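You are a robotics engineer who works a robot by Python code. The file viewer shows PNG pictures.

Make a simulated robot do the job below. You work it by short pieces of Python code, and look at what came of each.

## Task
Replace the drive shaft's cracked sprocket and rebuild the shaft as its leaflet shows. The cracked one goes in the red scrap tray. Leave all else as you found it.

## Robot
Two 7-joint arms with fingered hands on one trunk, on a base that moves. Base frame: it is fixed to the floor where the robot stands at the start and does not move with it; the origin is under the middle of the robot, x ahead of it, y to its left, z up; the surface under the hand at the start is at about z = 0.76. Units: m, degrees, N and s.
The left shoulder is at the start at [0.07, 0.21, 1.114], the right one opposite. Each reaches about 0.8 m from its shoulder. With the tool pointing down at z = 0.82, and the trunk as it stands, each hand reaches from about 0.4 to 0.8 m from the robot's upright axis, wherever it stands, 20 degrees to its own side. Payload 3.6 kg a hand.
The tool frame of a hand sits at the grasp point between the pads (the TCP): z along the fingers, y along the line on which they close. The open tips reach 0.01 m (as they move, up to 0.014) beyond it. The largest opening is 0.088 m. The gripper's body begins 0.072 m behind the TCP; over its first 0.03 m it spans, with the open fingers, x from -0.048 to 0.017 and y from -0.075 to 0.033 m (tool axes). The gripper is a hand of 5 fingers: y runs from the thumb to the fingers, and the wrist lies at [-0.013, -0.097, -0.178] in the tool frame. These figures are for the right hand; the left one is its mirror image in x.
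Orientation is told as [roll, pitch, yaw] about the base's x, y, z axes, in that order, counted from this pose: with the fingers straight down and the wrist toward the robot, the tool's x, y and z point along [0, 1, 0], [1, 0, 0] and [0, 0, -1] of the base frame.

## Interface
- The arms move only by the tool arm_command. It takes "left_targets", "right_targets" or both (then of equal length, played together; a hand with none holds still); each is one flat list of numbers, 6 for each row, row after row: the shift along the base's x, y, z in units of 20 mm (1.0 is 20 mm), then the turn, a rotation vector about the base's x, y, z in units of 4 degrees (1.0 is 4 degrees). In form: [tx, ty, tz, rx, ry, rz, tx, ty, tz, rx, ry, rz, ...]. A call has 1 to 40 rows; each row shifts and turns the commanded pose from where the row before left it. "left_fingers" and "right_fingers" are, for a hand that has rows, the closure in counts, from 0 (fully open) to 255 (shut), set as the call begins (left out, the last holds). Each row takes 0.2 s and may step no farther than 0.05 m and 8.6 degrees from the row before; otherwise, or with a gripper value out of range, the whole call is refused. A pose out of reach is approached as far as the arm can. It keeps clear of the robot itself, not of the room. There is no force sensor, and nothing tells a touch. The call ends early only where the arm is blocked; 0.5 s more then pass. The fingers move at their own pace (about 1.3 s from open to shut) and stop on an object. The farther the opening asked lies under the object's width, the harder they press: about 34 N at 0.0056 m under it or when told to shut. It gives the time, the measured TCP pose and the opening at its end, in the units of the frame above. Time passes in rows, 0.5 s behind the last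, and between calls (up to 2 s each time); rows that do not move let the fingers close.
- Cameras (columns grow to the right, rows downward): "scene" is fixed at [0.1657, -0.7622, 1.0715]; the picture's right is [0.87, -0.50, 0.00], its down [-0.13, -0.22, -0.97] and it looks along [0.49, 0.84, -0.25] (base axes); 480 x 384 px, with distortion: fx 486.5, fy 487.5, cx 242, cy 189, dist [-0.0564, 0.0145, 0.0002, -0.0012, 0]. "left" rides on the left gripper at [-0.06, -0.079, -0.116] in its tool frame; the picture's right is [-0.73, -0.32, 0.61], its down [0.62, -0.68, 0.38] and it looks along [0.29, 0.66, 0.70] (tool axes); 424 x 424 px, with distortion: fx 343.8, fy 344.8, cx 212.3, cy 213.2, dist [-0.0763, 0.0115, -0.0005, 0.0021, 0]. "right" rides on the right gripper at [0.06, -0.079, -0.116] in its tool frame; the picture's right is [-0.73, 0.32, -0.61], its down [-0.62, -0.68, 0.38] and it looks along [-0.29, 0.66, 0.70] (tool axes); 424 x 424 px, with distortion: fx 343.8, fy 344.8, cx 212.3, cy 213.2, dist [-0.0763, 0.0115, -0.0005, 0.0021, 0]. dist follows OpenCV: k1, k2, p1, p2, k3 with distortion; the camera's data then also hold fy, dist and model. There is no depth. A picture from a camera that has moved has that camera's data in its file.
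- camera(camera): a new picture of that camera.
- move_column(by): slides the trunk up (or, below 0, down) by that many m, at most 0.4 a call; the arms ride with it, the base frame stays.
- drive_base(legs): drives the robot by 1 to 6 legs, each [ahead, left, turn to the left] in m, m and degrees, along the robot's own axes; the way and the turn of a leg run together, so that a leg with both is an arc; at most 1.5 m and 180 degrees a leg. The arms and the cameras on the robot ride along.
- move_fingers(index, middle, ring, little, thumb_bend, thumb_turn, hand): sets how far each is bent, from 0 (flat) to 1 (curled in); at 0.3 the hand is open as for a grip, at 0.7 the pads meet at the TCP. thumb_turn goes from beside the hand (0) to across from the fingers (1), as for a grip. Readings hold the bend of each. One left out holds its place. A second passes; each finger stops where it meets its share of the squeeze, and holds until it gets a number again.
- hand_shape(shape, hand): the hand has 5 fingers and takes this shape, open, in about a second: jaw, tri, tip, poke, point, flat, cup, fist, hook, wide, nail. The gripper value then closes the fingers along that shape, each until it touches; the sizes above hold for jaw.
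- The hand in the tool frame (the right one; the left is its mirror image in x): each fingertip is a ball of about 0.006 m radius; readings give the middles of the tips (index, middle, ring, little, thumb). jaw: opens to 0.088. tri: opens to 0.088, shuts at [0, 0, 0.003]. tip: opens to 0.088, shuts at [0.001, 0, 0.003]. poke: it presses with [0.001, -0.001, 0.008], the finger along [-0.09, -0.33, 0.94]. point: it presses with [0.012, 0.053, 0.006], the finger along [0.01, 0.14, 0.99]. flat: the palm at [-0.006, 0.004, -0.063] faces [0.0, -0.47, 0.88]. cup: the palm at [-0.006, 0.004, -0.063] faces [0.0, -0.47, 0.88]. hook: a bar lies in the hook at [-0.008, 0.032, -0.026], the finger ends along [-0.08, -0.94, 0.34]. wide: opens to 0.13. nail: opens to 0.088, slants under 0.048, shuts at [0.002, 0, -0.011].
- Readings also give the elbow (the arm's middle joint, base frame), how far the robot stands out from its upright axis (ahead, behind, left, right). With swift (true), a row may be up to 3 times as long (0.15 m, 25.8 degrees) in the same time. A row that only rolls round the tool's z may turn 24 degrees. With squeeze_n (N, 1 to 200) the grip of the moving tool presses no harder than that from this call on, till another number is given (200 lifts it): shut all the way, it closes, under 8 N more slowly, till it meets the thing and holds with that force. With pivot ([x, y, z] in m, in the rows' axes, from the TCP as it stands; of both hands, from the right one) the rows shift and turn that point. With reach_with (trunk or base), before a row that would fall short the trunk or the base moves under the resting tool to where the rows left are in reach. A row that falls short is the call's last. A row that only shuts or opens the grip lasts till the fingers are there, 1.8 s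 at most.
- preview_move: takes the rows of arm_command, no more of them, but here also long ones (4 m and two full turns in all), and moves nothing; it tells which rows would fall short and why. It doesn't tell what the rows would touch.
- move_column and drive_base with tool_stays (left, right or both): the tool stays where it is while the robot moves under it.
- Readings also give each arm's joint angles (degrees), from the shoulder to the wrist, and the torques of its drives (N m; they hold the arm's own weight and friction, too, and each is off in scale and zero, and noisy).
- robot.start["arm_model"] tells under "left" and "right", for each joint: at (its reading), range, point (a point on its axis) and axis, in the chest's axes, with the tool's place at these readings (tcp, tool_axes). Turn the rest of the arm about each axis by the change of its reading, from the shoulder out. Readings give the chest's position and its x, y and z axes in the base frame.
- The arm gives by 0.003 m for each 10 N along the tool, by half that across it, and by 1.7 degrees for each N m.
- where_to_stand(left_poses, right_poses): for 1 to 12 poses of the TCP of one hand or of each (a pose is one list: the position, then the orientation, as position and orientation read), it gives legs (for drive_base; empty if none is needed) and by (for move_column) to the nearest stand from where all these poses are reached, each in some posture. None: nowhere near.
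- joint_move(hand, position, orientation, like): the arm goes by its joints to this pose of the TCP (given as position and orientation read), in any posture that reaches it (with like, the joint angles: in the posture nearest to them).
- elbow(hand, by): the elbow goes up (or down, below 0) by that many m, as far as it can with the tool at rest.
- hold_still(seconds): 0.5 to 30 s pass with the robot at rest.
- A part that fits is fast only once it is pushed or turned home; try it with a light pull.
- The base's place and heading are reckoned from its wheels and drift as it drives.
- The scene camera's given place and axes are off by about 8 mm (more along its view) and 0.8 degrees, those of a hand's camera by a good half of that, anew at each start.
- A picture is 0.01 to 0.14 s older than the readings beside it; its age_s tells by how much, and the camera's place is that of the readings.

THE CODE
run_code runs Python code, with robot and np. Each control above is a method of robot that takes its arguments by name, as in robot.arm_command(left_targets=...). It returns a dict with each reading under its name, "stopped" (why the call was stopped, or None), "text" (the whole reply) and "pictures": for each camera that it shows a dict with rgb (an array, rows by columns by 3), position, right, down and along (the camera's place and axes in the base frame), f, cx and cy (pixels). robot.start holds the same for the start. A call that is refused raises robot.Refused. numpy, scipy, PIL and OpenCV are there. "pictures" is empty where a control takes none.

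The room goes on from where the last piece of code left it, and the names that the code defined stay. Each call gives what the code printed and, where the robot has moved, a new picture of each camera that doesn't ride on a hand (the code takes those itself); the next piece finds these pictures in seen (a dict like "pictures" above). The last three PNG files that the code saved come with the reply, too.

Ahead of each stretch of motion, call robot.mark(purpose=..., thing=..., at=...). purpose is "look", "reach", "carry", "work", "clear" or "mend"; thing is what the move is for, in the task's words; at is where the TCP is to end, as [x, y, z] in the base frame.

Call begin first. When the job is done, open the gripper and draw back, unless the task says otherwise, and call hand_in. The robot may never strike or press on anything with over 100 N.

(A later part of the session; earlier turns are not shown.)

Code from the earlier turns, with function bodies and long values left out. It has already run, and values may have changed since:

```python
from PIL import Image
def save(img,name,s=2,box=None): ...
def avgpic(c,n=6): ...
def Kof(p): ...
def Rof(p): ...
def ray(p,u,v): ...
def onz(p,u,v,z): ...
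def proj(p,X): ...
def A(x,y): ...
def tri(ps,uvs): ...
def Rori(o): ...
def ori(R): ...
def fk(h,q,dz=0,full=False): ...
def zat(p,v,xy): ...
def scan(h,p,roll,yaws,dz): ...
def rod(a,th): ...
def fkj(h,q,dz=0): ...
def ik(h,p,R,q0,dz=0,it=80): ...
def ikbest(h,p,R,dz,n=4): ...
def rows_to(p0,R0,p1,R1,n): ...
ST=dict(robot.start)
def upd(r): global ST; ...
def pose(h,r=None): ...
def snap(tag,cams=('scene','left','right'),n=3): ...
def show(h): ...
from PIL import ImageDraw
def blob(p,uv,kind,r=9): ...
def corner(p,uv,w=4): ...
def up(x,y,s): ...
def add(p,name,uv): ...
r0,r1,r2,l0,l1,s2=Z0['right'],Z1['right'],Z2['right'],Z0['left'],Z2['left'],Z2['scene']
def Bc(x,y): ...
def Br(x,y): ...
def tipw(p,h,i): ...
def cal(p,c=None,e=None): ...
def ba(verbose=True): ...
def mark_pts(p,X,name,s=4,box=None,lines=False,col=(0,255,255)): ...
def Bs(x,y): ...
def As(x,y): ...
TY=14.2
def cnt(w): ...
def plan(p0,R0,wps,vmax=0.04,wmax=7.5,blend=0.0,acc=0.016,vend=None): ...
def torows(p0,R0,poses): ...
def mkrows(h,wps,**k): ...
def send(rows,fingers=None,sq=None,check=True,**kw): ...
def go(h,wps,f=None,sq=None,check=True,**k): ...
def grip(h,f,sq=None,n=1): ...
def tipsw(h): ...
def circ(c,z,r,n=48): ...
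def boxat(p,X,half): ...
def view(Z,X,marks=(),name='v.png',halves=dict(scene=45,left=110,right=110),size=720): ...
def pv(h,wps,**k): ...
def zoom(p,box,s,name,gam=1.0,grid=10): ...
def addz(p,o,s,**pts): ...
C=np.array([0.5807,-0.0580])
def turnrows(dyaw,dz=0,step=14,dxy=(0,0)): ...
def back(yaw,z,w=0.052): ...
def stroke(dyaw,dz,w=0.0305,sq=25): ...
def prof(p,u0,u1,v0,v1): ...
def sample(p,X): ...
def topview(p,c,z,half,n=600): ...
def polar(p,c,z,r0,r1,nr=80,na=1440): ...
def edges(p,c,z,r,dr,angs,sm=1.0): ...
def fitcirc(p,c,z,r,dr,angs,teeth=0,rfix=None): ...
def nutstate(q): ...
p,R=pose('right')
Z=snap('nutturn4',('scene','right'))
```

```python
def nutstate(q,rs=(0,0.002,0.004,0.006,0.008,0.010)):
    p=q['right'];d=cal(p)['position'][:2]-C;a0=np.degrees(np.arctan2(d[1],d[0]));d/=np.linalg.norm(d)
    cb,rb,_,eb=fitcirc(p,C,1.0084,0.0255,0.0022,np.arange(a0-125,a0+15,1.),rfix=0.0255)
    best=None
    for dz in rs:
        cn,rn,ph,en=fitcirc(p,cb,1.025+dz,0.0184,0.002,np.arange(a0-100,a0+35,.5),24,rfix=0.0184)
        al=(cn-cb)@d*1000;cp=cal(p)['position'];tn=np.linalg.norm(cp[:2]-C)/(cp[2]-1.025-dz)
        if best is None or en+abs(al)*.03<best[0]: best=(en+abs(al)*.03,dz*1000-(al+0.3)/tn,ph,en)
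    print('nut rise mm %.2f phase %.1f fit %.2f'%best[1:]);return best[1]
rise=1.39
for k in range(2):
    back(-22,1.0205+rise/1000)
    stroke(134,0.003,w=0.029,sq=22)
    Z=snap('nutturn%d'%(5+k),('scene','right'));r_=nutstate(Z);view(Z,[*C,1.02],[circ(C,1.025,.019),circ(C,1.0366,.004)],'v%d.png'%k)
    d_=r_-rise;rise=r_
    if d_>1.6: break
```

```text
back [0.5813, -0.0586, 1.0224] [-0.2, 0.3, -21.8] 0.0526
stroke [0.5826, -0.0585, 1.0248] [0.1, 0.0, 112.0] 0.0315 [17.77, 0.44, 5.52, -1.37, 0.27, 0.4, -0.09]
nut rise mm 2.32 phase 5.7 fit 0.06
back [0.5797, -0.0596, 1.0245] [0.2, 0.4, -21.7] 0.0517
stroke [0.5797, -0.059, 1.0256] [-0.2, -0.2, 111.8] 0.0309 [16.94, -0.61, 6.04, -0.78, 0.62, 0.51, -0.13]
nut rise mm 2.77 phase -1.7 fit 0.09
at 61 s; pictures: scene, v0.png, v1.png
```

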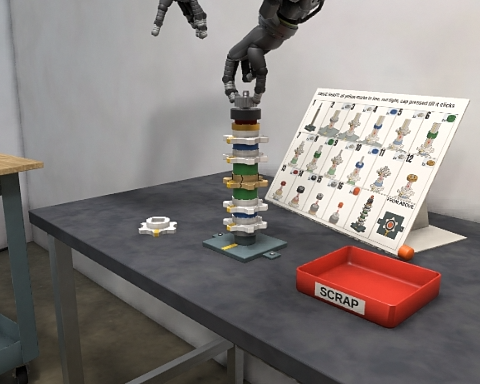

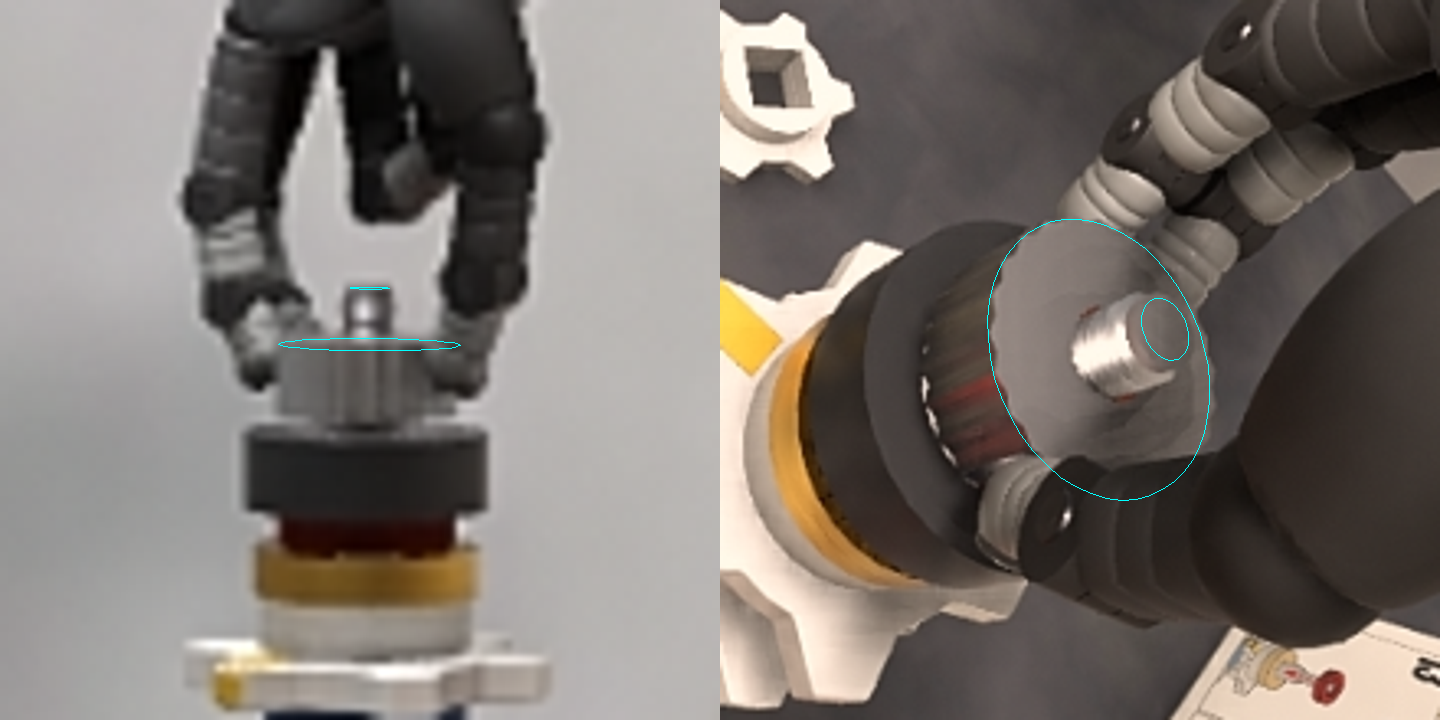

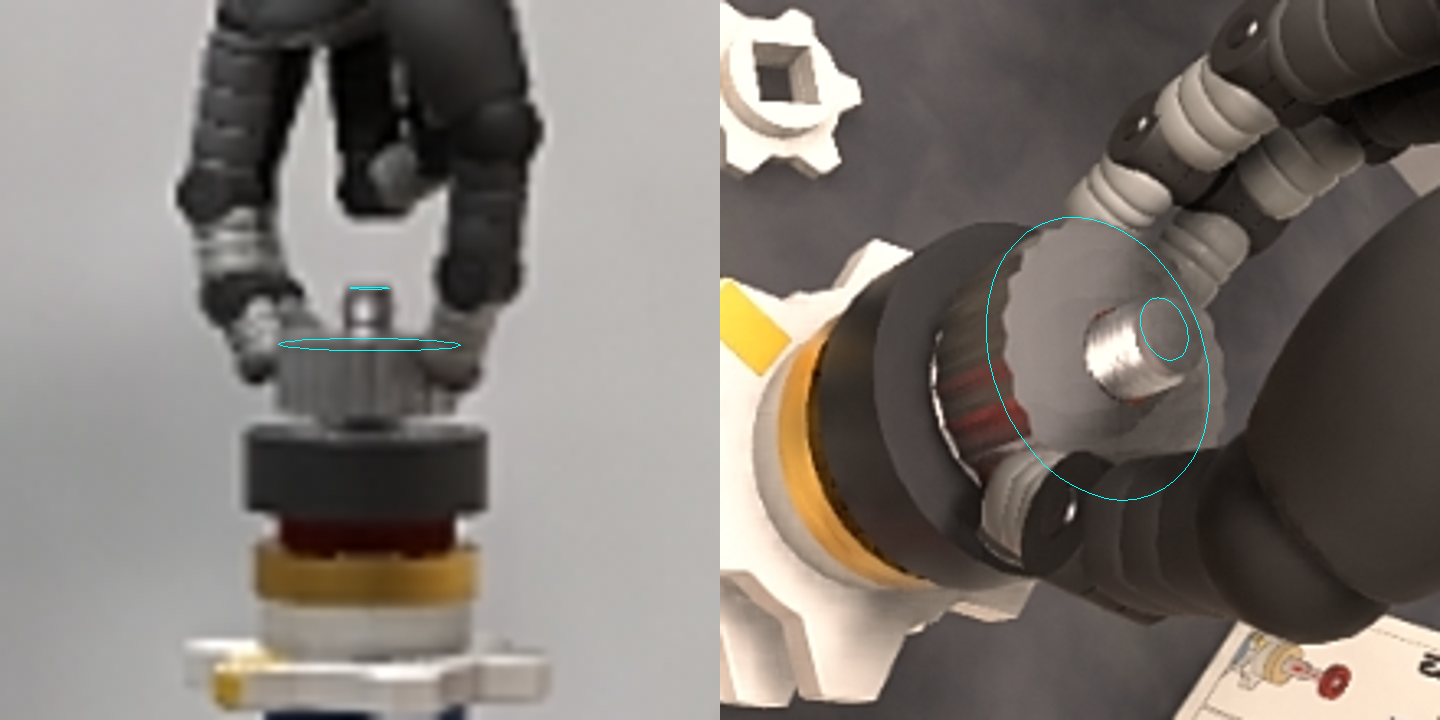

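```python
send({'right':np.array([[0,0,.1,0,0,0]]*2)});show('right')
Z=snap('nutpull',('scene','right'));r_=nutstate(Z);view(Z,[*C,1.02],[circ(C,1.025,.019),circ(C,1.0366,.004)],'v1.png')
```

```text
right [0.5802, -0.059, 1.028] [-0.2, -0.1, 111.9] open 0.0289 q [89.4, 19.5, -96.6, 54.4, 130.4, -77.4, -83.5] tq [18.03, -0.82, 5.96, -0.88, 0.91, 0.37, -0.02]
  bend [0.56, 0.56, 1.0, 1.0, 0.56, 1.0] tips [[0.0078, 0.0206, 0.004], [-0.0068, 0.0217, 0.0028], [-0.0217, -0.0042, -0.053], [-0.0309, -0.0052, -0.058], [0.0, -0.023, 0.0034]] chest [0.0041, 0.0004, 1.2416]
nut rise mm 2.98 phase -0.8 fit 0.11
at 62 s; pictures: scene, v1.png
```

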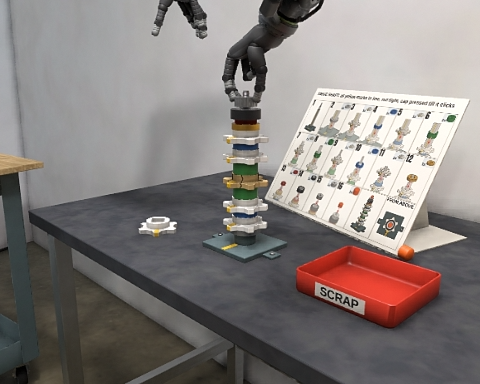

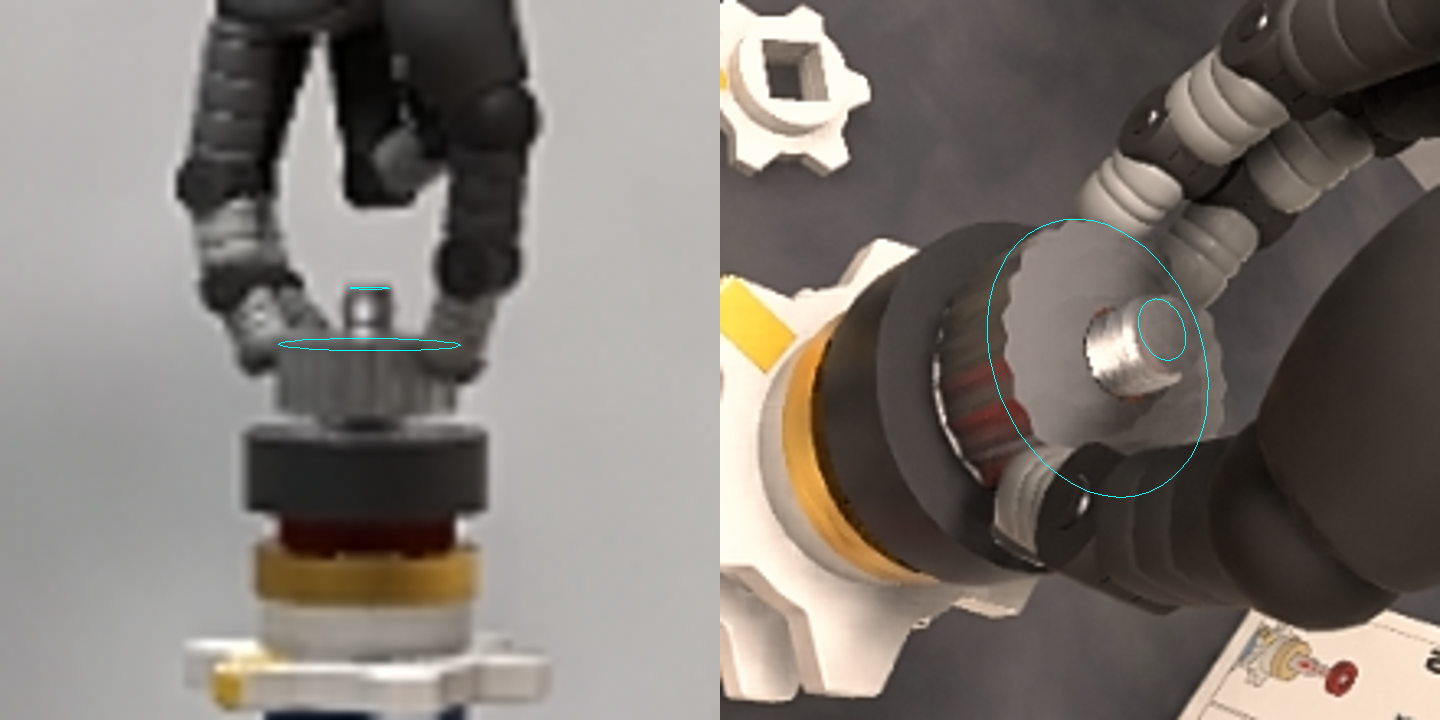

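```python
rise=2.9
def stroke2(dyaw,dz,w=0.029,sq=22):
    rows=turnrows(dyaw,0.0008,step=16);rows[-1,2]+=dz/0.02*.6;rows[-2,2]+=dz/0.02*.4
    send({'right':np.r_[np.zeros((1,6)),rows]},{'right':cnt(w)},sq)
    print('stroke',ST['right_position'],ST['right_orientation'],ST['right_opening'],ST['right_joint torques'])
for k in range(3):
    back(-22,1.0190+rise/1000)
    stroke2(134,0.004)
    Z=snap('nutturn%d'%(7+k),('scene','right'));r_=nutstate(Z);view(Z,[*C,1.02],[circ(C,1.025,.019),circ(C,1.0366,.004)],'v%d.png'%k)
    d_=r_-rise;rise=r_
    if d_>1.5 or d_<0.1: break
```

```text
back [0.5815, -0.0564, 1.0251] [0.1, 0.1, -22.0] 0.0541
stroke [0.5803, -0.0588, 1.0274] [-0.2, -0.2, 111.8] 0.0284 [18.27, -0.44, 6.35, -0.51, 0.85, 0.32, -0.09]
nut rise mm 3.43 phase -7.4 fit 0.08
back [0.5799, -0.0574, 1.0247] [0.1, 0.1, -21.4] 0.0517
stroke [0.5798, -0.0577, 1.0267] [-0.3, -0.3, 112.2] 0.0309 [18.23, -1.16, 6.36, -0.68, 0.8, 0.56, -0.12]
nut rise mm 4.37 phase -6.6 fit 0.08
back [0.5807, -0.0557, 1.0248] [0.1, 0.3, -21.5] 0.054
stroke [0.5828, -0.0565, 1.0288] [0.0, -0.1, 112.1] 0.0285 [16.73, -0.83, 5.85, -0.23, 0.94, -0.02, -0.01]
nut rise mm 4.63 phase 0.4 fit 0.06
at 83 s; pictures: scene, v0.png, v1.png, v2.png
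```

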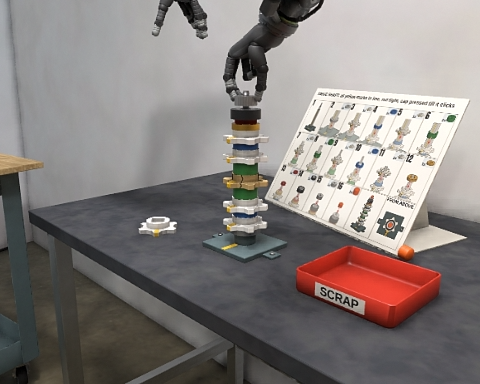

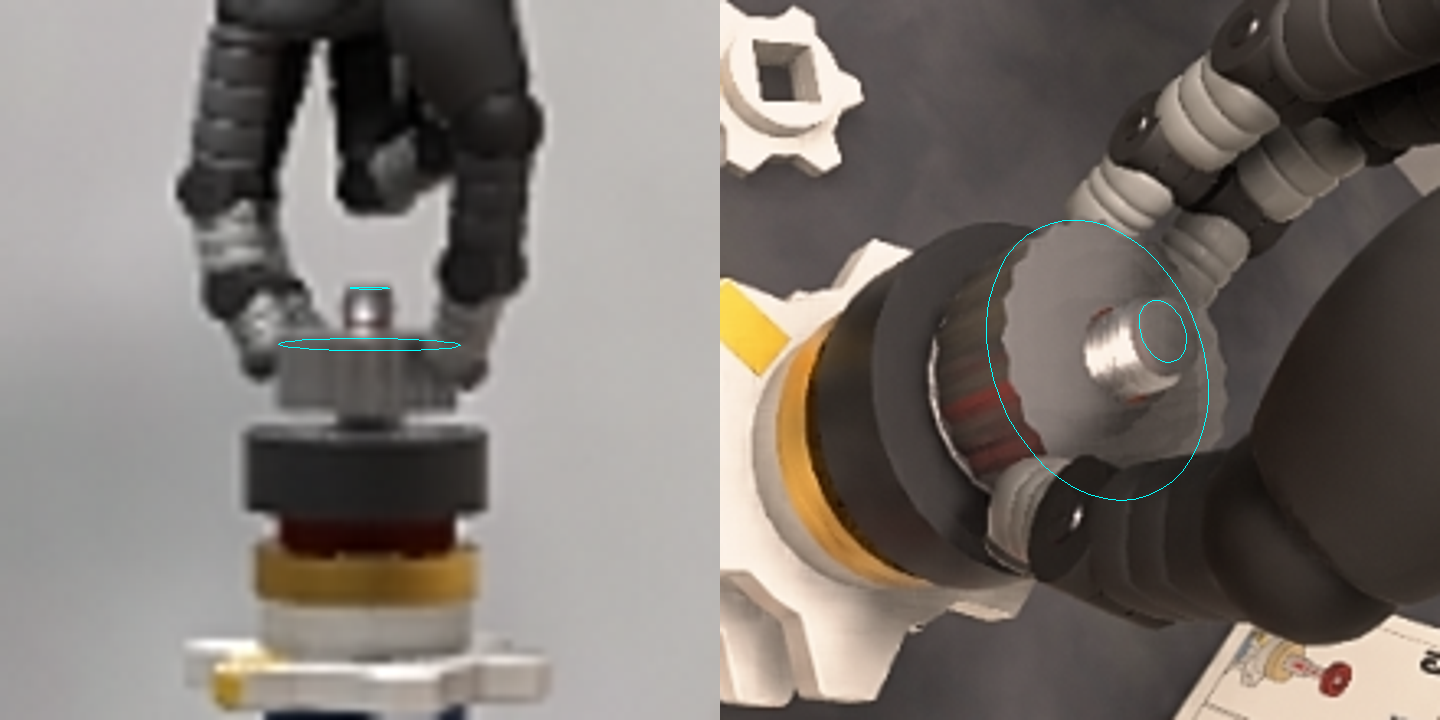

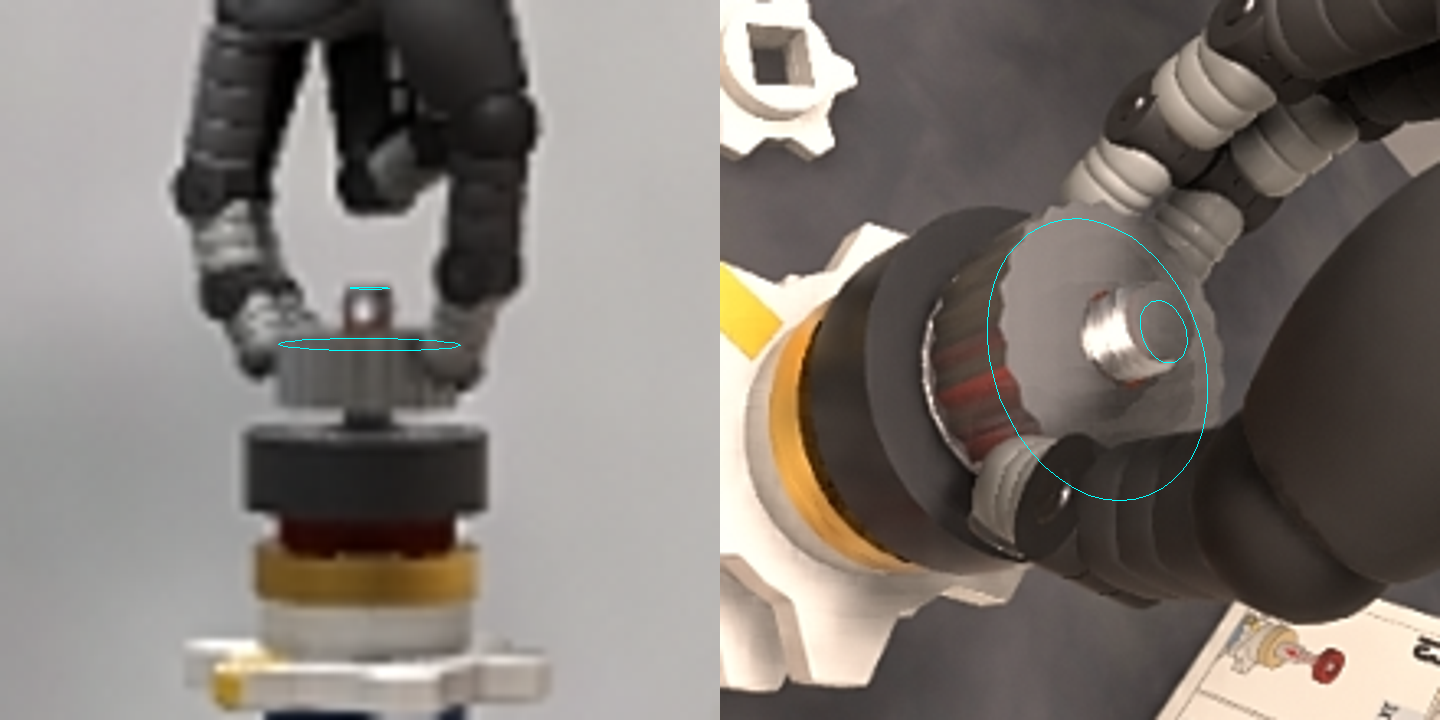

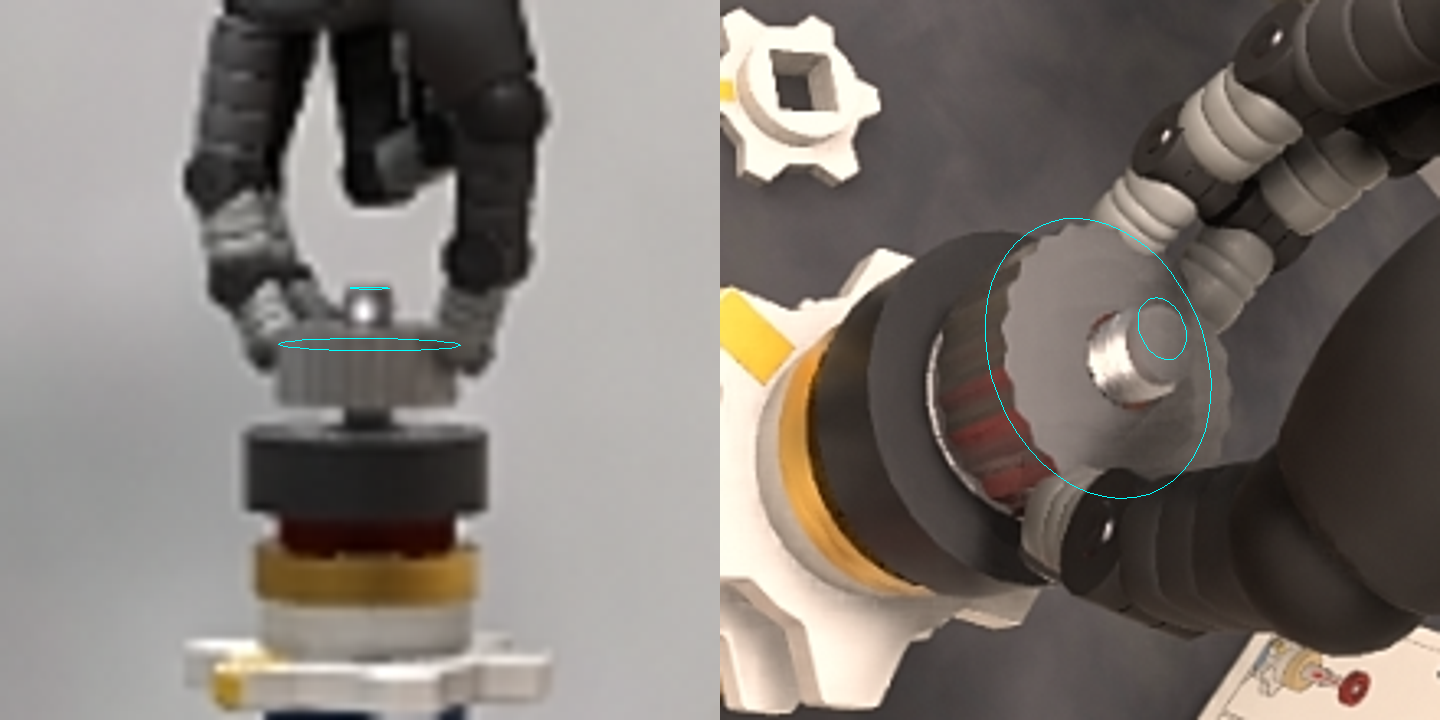

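```python
RS=np.arange(0,0.02,0.002);NS=10
for k in range(3):
    back(-22,1.0185+rise/1000)
    stroke2(134,0.0035)
    Z=snap('nutturn%d'%NS,('scene','right'));NS+=1;r_=nutstate(Z,RS);view(Z,[*C,1.02],[circ(C,1.025,.019),circ(C,1.0366,.004)],'v%d.png'%k)
    d_=r_-rise;rise=r_
    if d_>1.5 or d_<0.0: break
```

```text
back [0.5802, -0.0578, 1.0249] [0.1, 0.0, -22.0] 0.0543
stroke [0.5795, -0.0578, 1.0272] [0.0, -0.3, 111.9] 0.0298 [16.53, -0.16, 5.57, 0.59, 1.08, -0.53, 0.07]
nut rise mm 5.34 phase -5.3 fit 0.08
back [0.5802, -0.0581, 1.0246] [0.1, 0.3, -21.6] 0.0538
stroke [0.5816, -0.0578, 1.0281] [-0.2, -0.2, 112.1] 0.0283 [19.26, 0.07, 6.36, -0.64, 0.88, -0.31, 0.05]
nut rise mm 5.76 phase -6.8 fit 0.07
back [0.58, -0.0574, 1.0269] [0.2, 0.1, -21.9] 0.0533
stroke [0.5811, -0.0588, 1.0283] [0.0, -0.1, 112.2] 0.0303 [17.15, -0.4, 6.17, -0.07, 1.18, -0.47, 0.08]
nut rise mm 6.67 phase 7.0 fit 0.05
at 104 s; pictures: scene, v0.png, v1.png, v2.png
```

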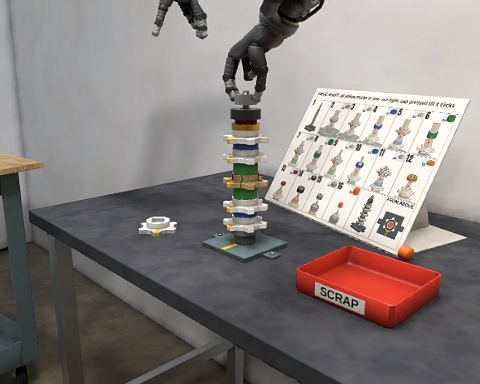

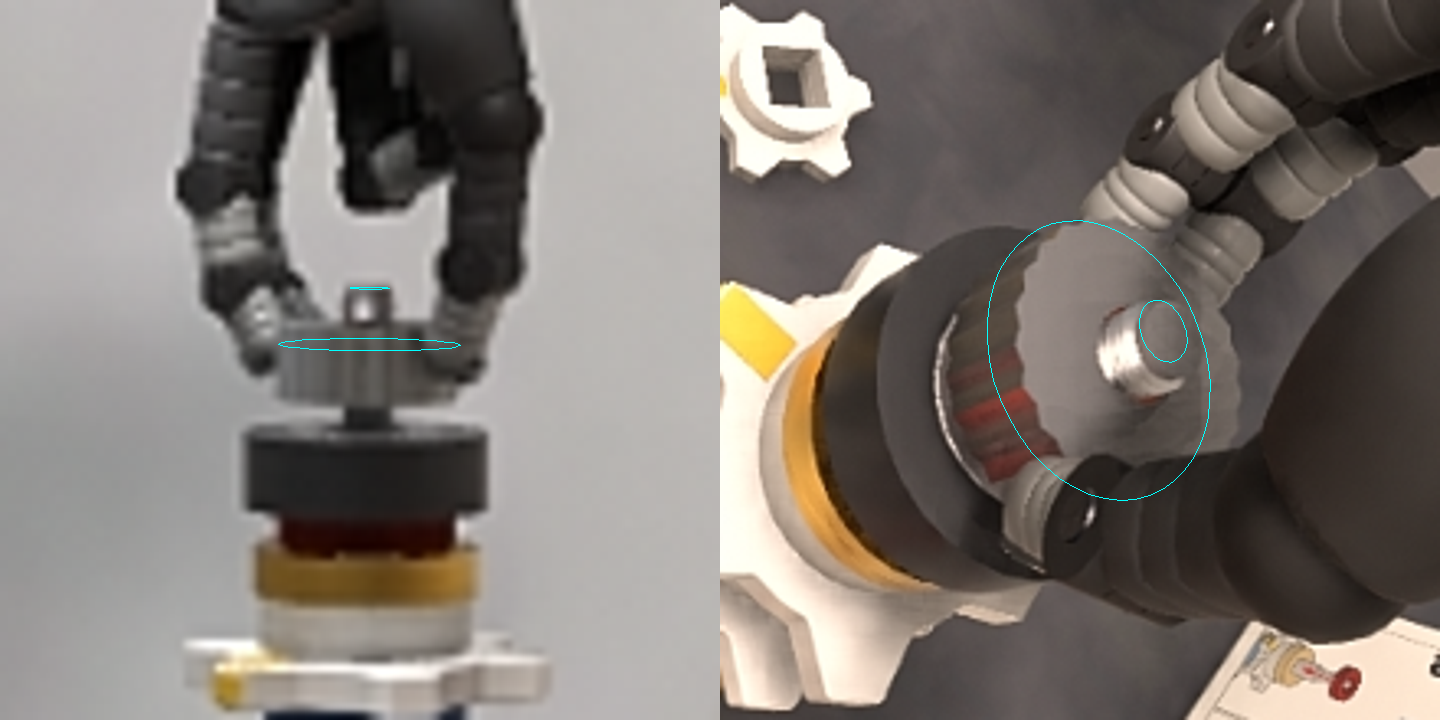

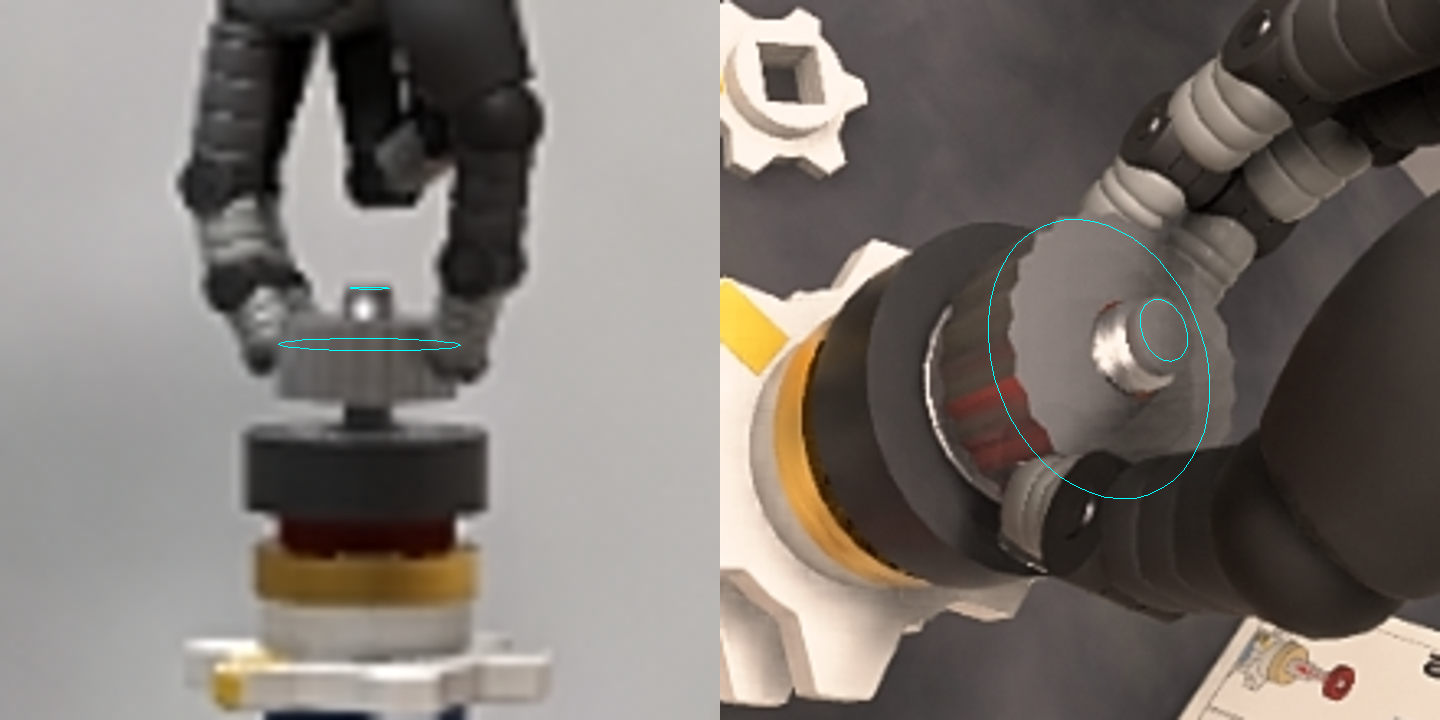

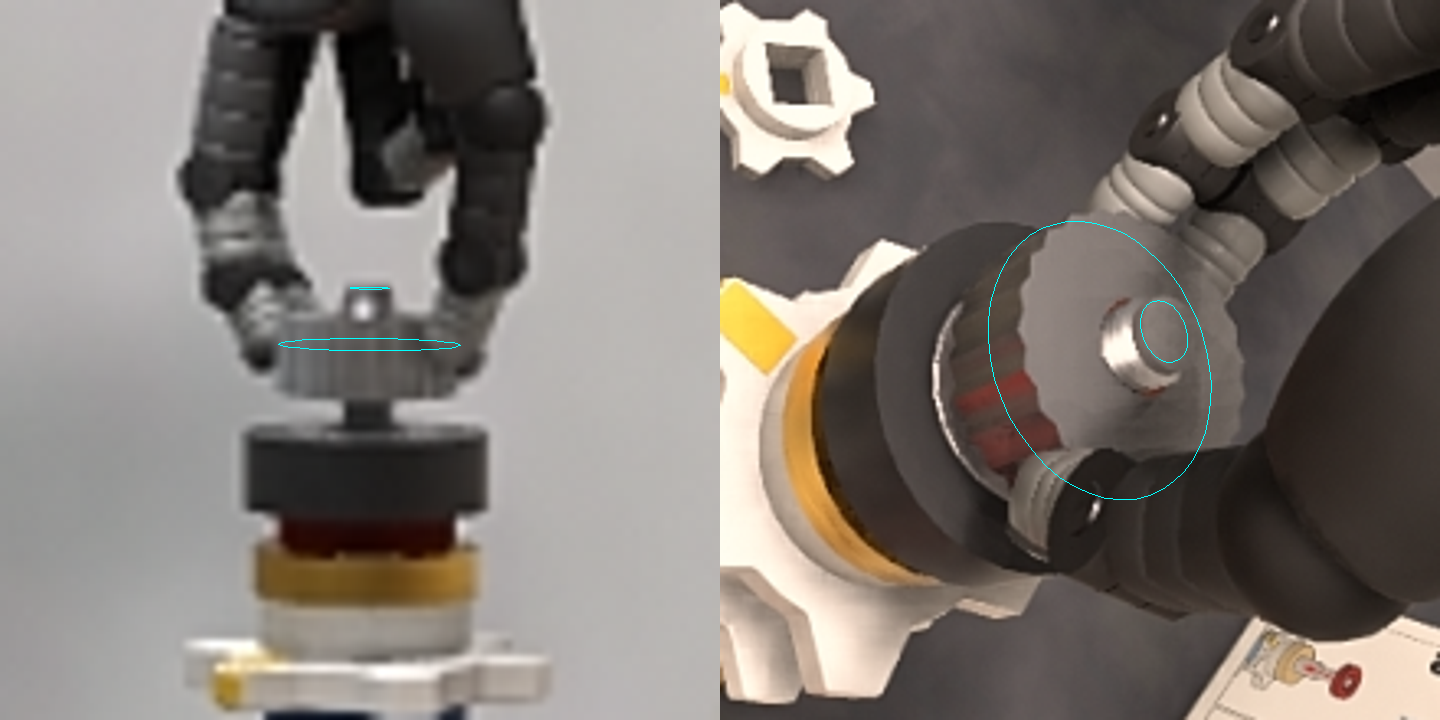

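```python
for k in range(3):
    back(-22,1.0185+rise/1000)
    stroke2(134,0.0035)
    Z=snap('nutturn%d'%NS,('scene','right'));NS+=1;r_=nutstate(Z,RS);view(Z,[*C,1.02],[circ(C,1.025,.019),circ(C,1.0366,.004)],'v.png')
    d_=r_-rise;rise=r_
    if d_>1.5 or d_<0.0: break
```

```text
back [0.5798, -0.0563, 1.0277] [0.3, 0.1, -22.1] 0.0518
stroke [0.5799, -0.059, 1.0313] [0.0, -0.1, 111.7] 0.0303 [18.48, -1.01, 6.91, -0.4, 1.11, 0.16, -0.02]
nut rise mm 7.16 phase 1.4 fit 0.07
back [0.5811, -0.0565, 1.027] [-0.1, -0.2, -21.9] 0.0538
stroke [0.5805, -0.0583, 1.0293] [-0.3, -0.1, 112.2] 0.0307 [17.13, -1.31, 6.22, -0.88, 0.82, 0.57, -0.11]
nut rise mm 11.03 phase -6.7 fit 0.07
at 119 s; pictures: scene, v.png
```

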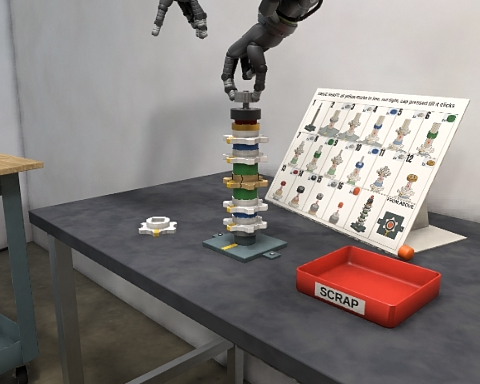

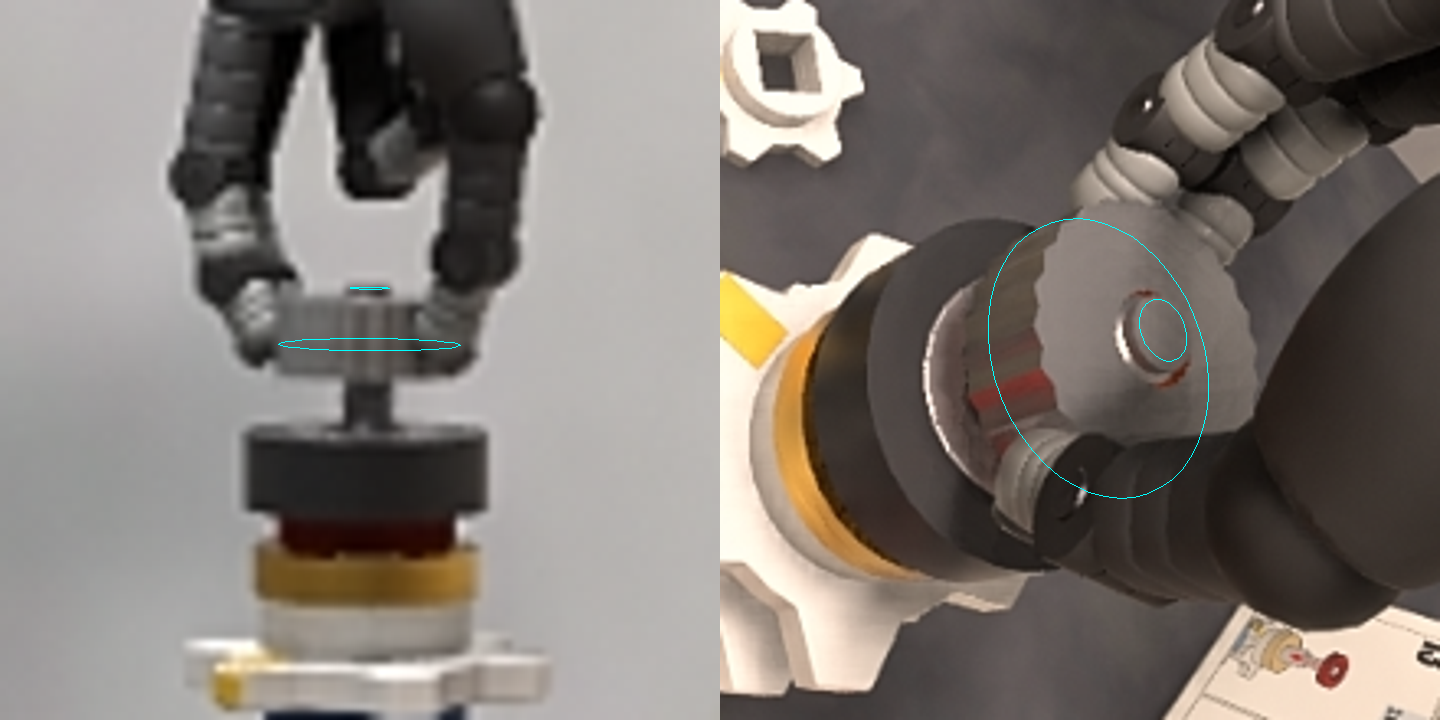

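```python
U=np.array([np.cos(np.radians(TY)),np.sin(np.radians(TY))]);V=np.array([-U[1],U[0]])
def T(u,v): return C+u*U+v*V
def toT(X): return np.array([(np.array(X)[:2]-C)@U,(np.array(X)[:2]-C)@V])
def tabview(p,z=0.762):
    u=np.linspace(0.3,-0.25,550);v=np.linspace(0.55,-0.55,1100)
    X=np.stack([C[0]+u[:,None]*U[0]+v[None]*V[0],C[1]+u[:,None]*U[1]+v[None]*V[1],np.full((550,1100),z)],-1)
    im=sample(p,X);q=cal(p);Y=(X-q['position'])@Rof(q).T;im[(Y[...,2]<0.01)|(np.abs(Y[...,0]/Y[...,2])>.8)|(np.abs(Y[...,1]/Y[...,2])>.8)]=0
    im=Image.fromarray(im);d=ImageDraw.Draw(im)
    for a in range(-2,4):
        for b in range(-5,6):
            x,y=550-b*100,300-a*100;d.line([x-4,y,x+4,y],fill='cyan');d.line([x,y-4,x,y+4],fill='cyan')
    return im
tabview(Z['scene']).save('a.png');tabview(r1).save('b.png');tabview(Z['right']).save('c.png')
for n,a,b in [('trayFL',up(57,572,2),up(889,808,3)),('trayBL',up(136,408,2),up(1047,738,3)),('trayBR',up(305,487,2),up(1325,820,3)),('trayFR',up(264,642,2),up(1180,920,3))]:
    X,e=tri([cal(r1),cal(s2)],[a,b]);print(n,X,toT(X),e)
print('edge',toT(onz(cal(r1),0,390,.762)),toT(onz(cal(r1),130,422,.762)),toT(onz(cal(s2),30,211,.762)))
```

```text
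trayFL [ 0.5525 -0.2471  0.7946] [-0.0737 -0.1764] [array([ 1.9, -0.8]), array([-1.7,  0.5])]
trayBL [ 0.6849 -0.2146  0.795 ] [ 0.0626 -0.1774] [array([0., 0.]), array([0.1, 0. ])]
trayBR [ 0.7244 -0.364   0.7955] [ 0.0643 -0.3319] [array([ 0.4, -0.1]), array([-0.4,  0.3])]
trayFR [ 0.5918 -0.3981  0.7947] [-0.0726 -0.3324] [array([ 0.3, -0.1]), array([-0.3,  0.2])]
edge [-0.2018 -0.1968] [-0.206  -0.3837] [-0.2007  0.4786]
at 119 s; pictures: a.png, b.png, c.png
```

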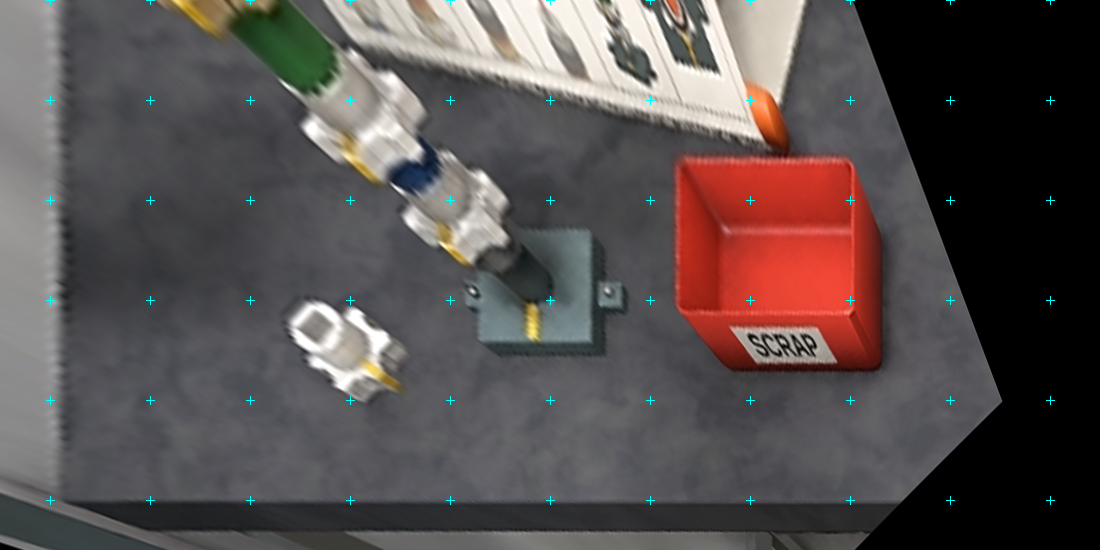

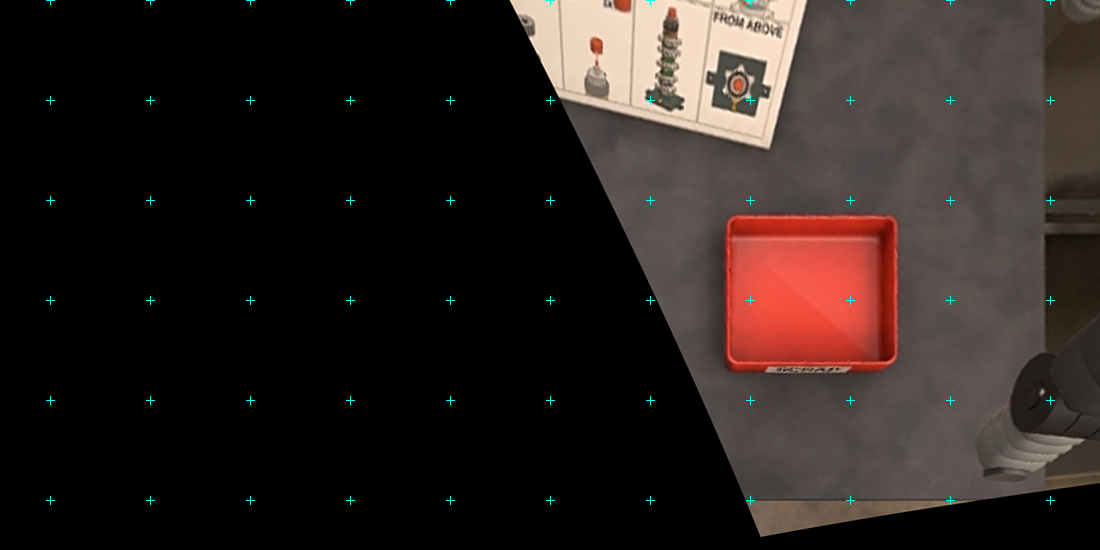

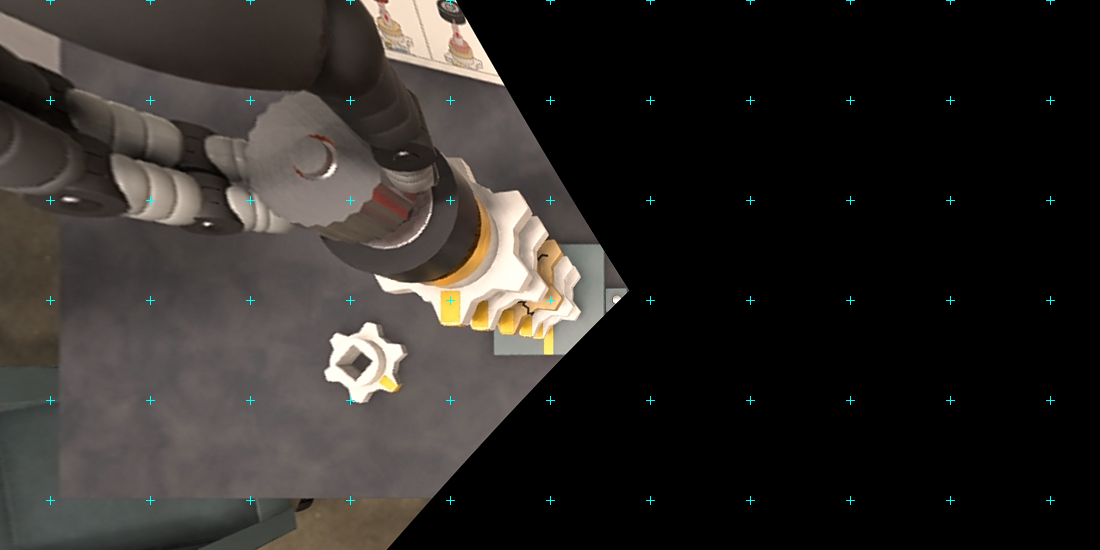

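```python
SPOT=dict(nut=T(-0.145,-0.19),bear=T(-0.138,-0.112),red=T(-0.135,-0.036),brass=T(-0.135,0.04))
R50=Rori([0,0,50]);p,R=pose('right');NUTOFF=dict(p=p,R=R)
s_=SPOT['nut']
robot.mark(purpose='carry',thing='nut',at=[*s_,0.772])
go('right',[([*C,1.056],R,0.01)])
Z=snap('nutoff',('scene','right'));Zbare=Z;view(Z,[*C,1.03],[circ(C,1.0084,.0255),circ(C,1.0366,.004)],'v1.png')
print(ST['right_opening'])
if ST['right_opening']>0.027:
    mid=C+(s_-C)*0.55
    go('right',[([*mid,1.05],Rori([0,0,85])),([*s_,0.83],R50),([*s_,0.779],R50,0.018)],blend=0.05)
    show('right')
    Z=snap('nuttab',('scene','right'));view(Z,[*s_,0.77],[circ(s_,0.762,.0185)],'v2.png')
```

```text
right at [ 0.5805 -0.0555  1.0569] [-0.2, 0.0, 112.1] err mm [-0.2  2.5  0.9] open 0.0282
0.0282
right at [ 0.4887 -0.2773  0.7801] [0.2, 0.0, 50.0] err mm [2.  0.5 1.1] open 0.0302
right [0.4887, -0.2773, 0.7801] [0.2, 0.0, 50.0] open 0.0302 q [67.8, 58.0, -111.9, 85.1, 116.9, -16.3, -50.0] tq [11.26, 2.67, 5.01, 0.41, 0.09, 0.37, 0.03]
  bend [0.58, 0.56, 0.97, 0.98, 0.55, 1.0] tips [[0.0078, 0.019, 0.0028], [-0.0083, 0.0197, 0.0036], [-0.0211, -0.0051, -0.0487], [-0.0312, -0.006, -0.0545], [0.0005, -0.0228, 0.0018]] chest [0.0053, -0.0001, 1.2342]
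at 124 s; pictures: scene, v1.png, v2.png
```

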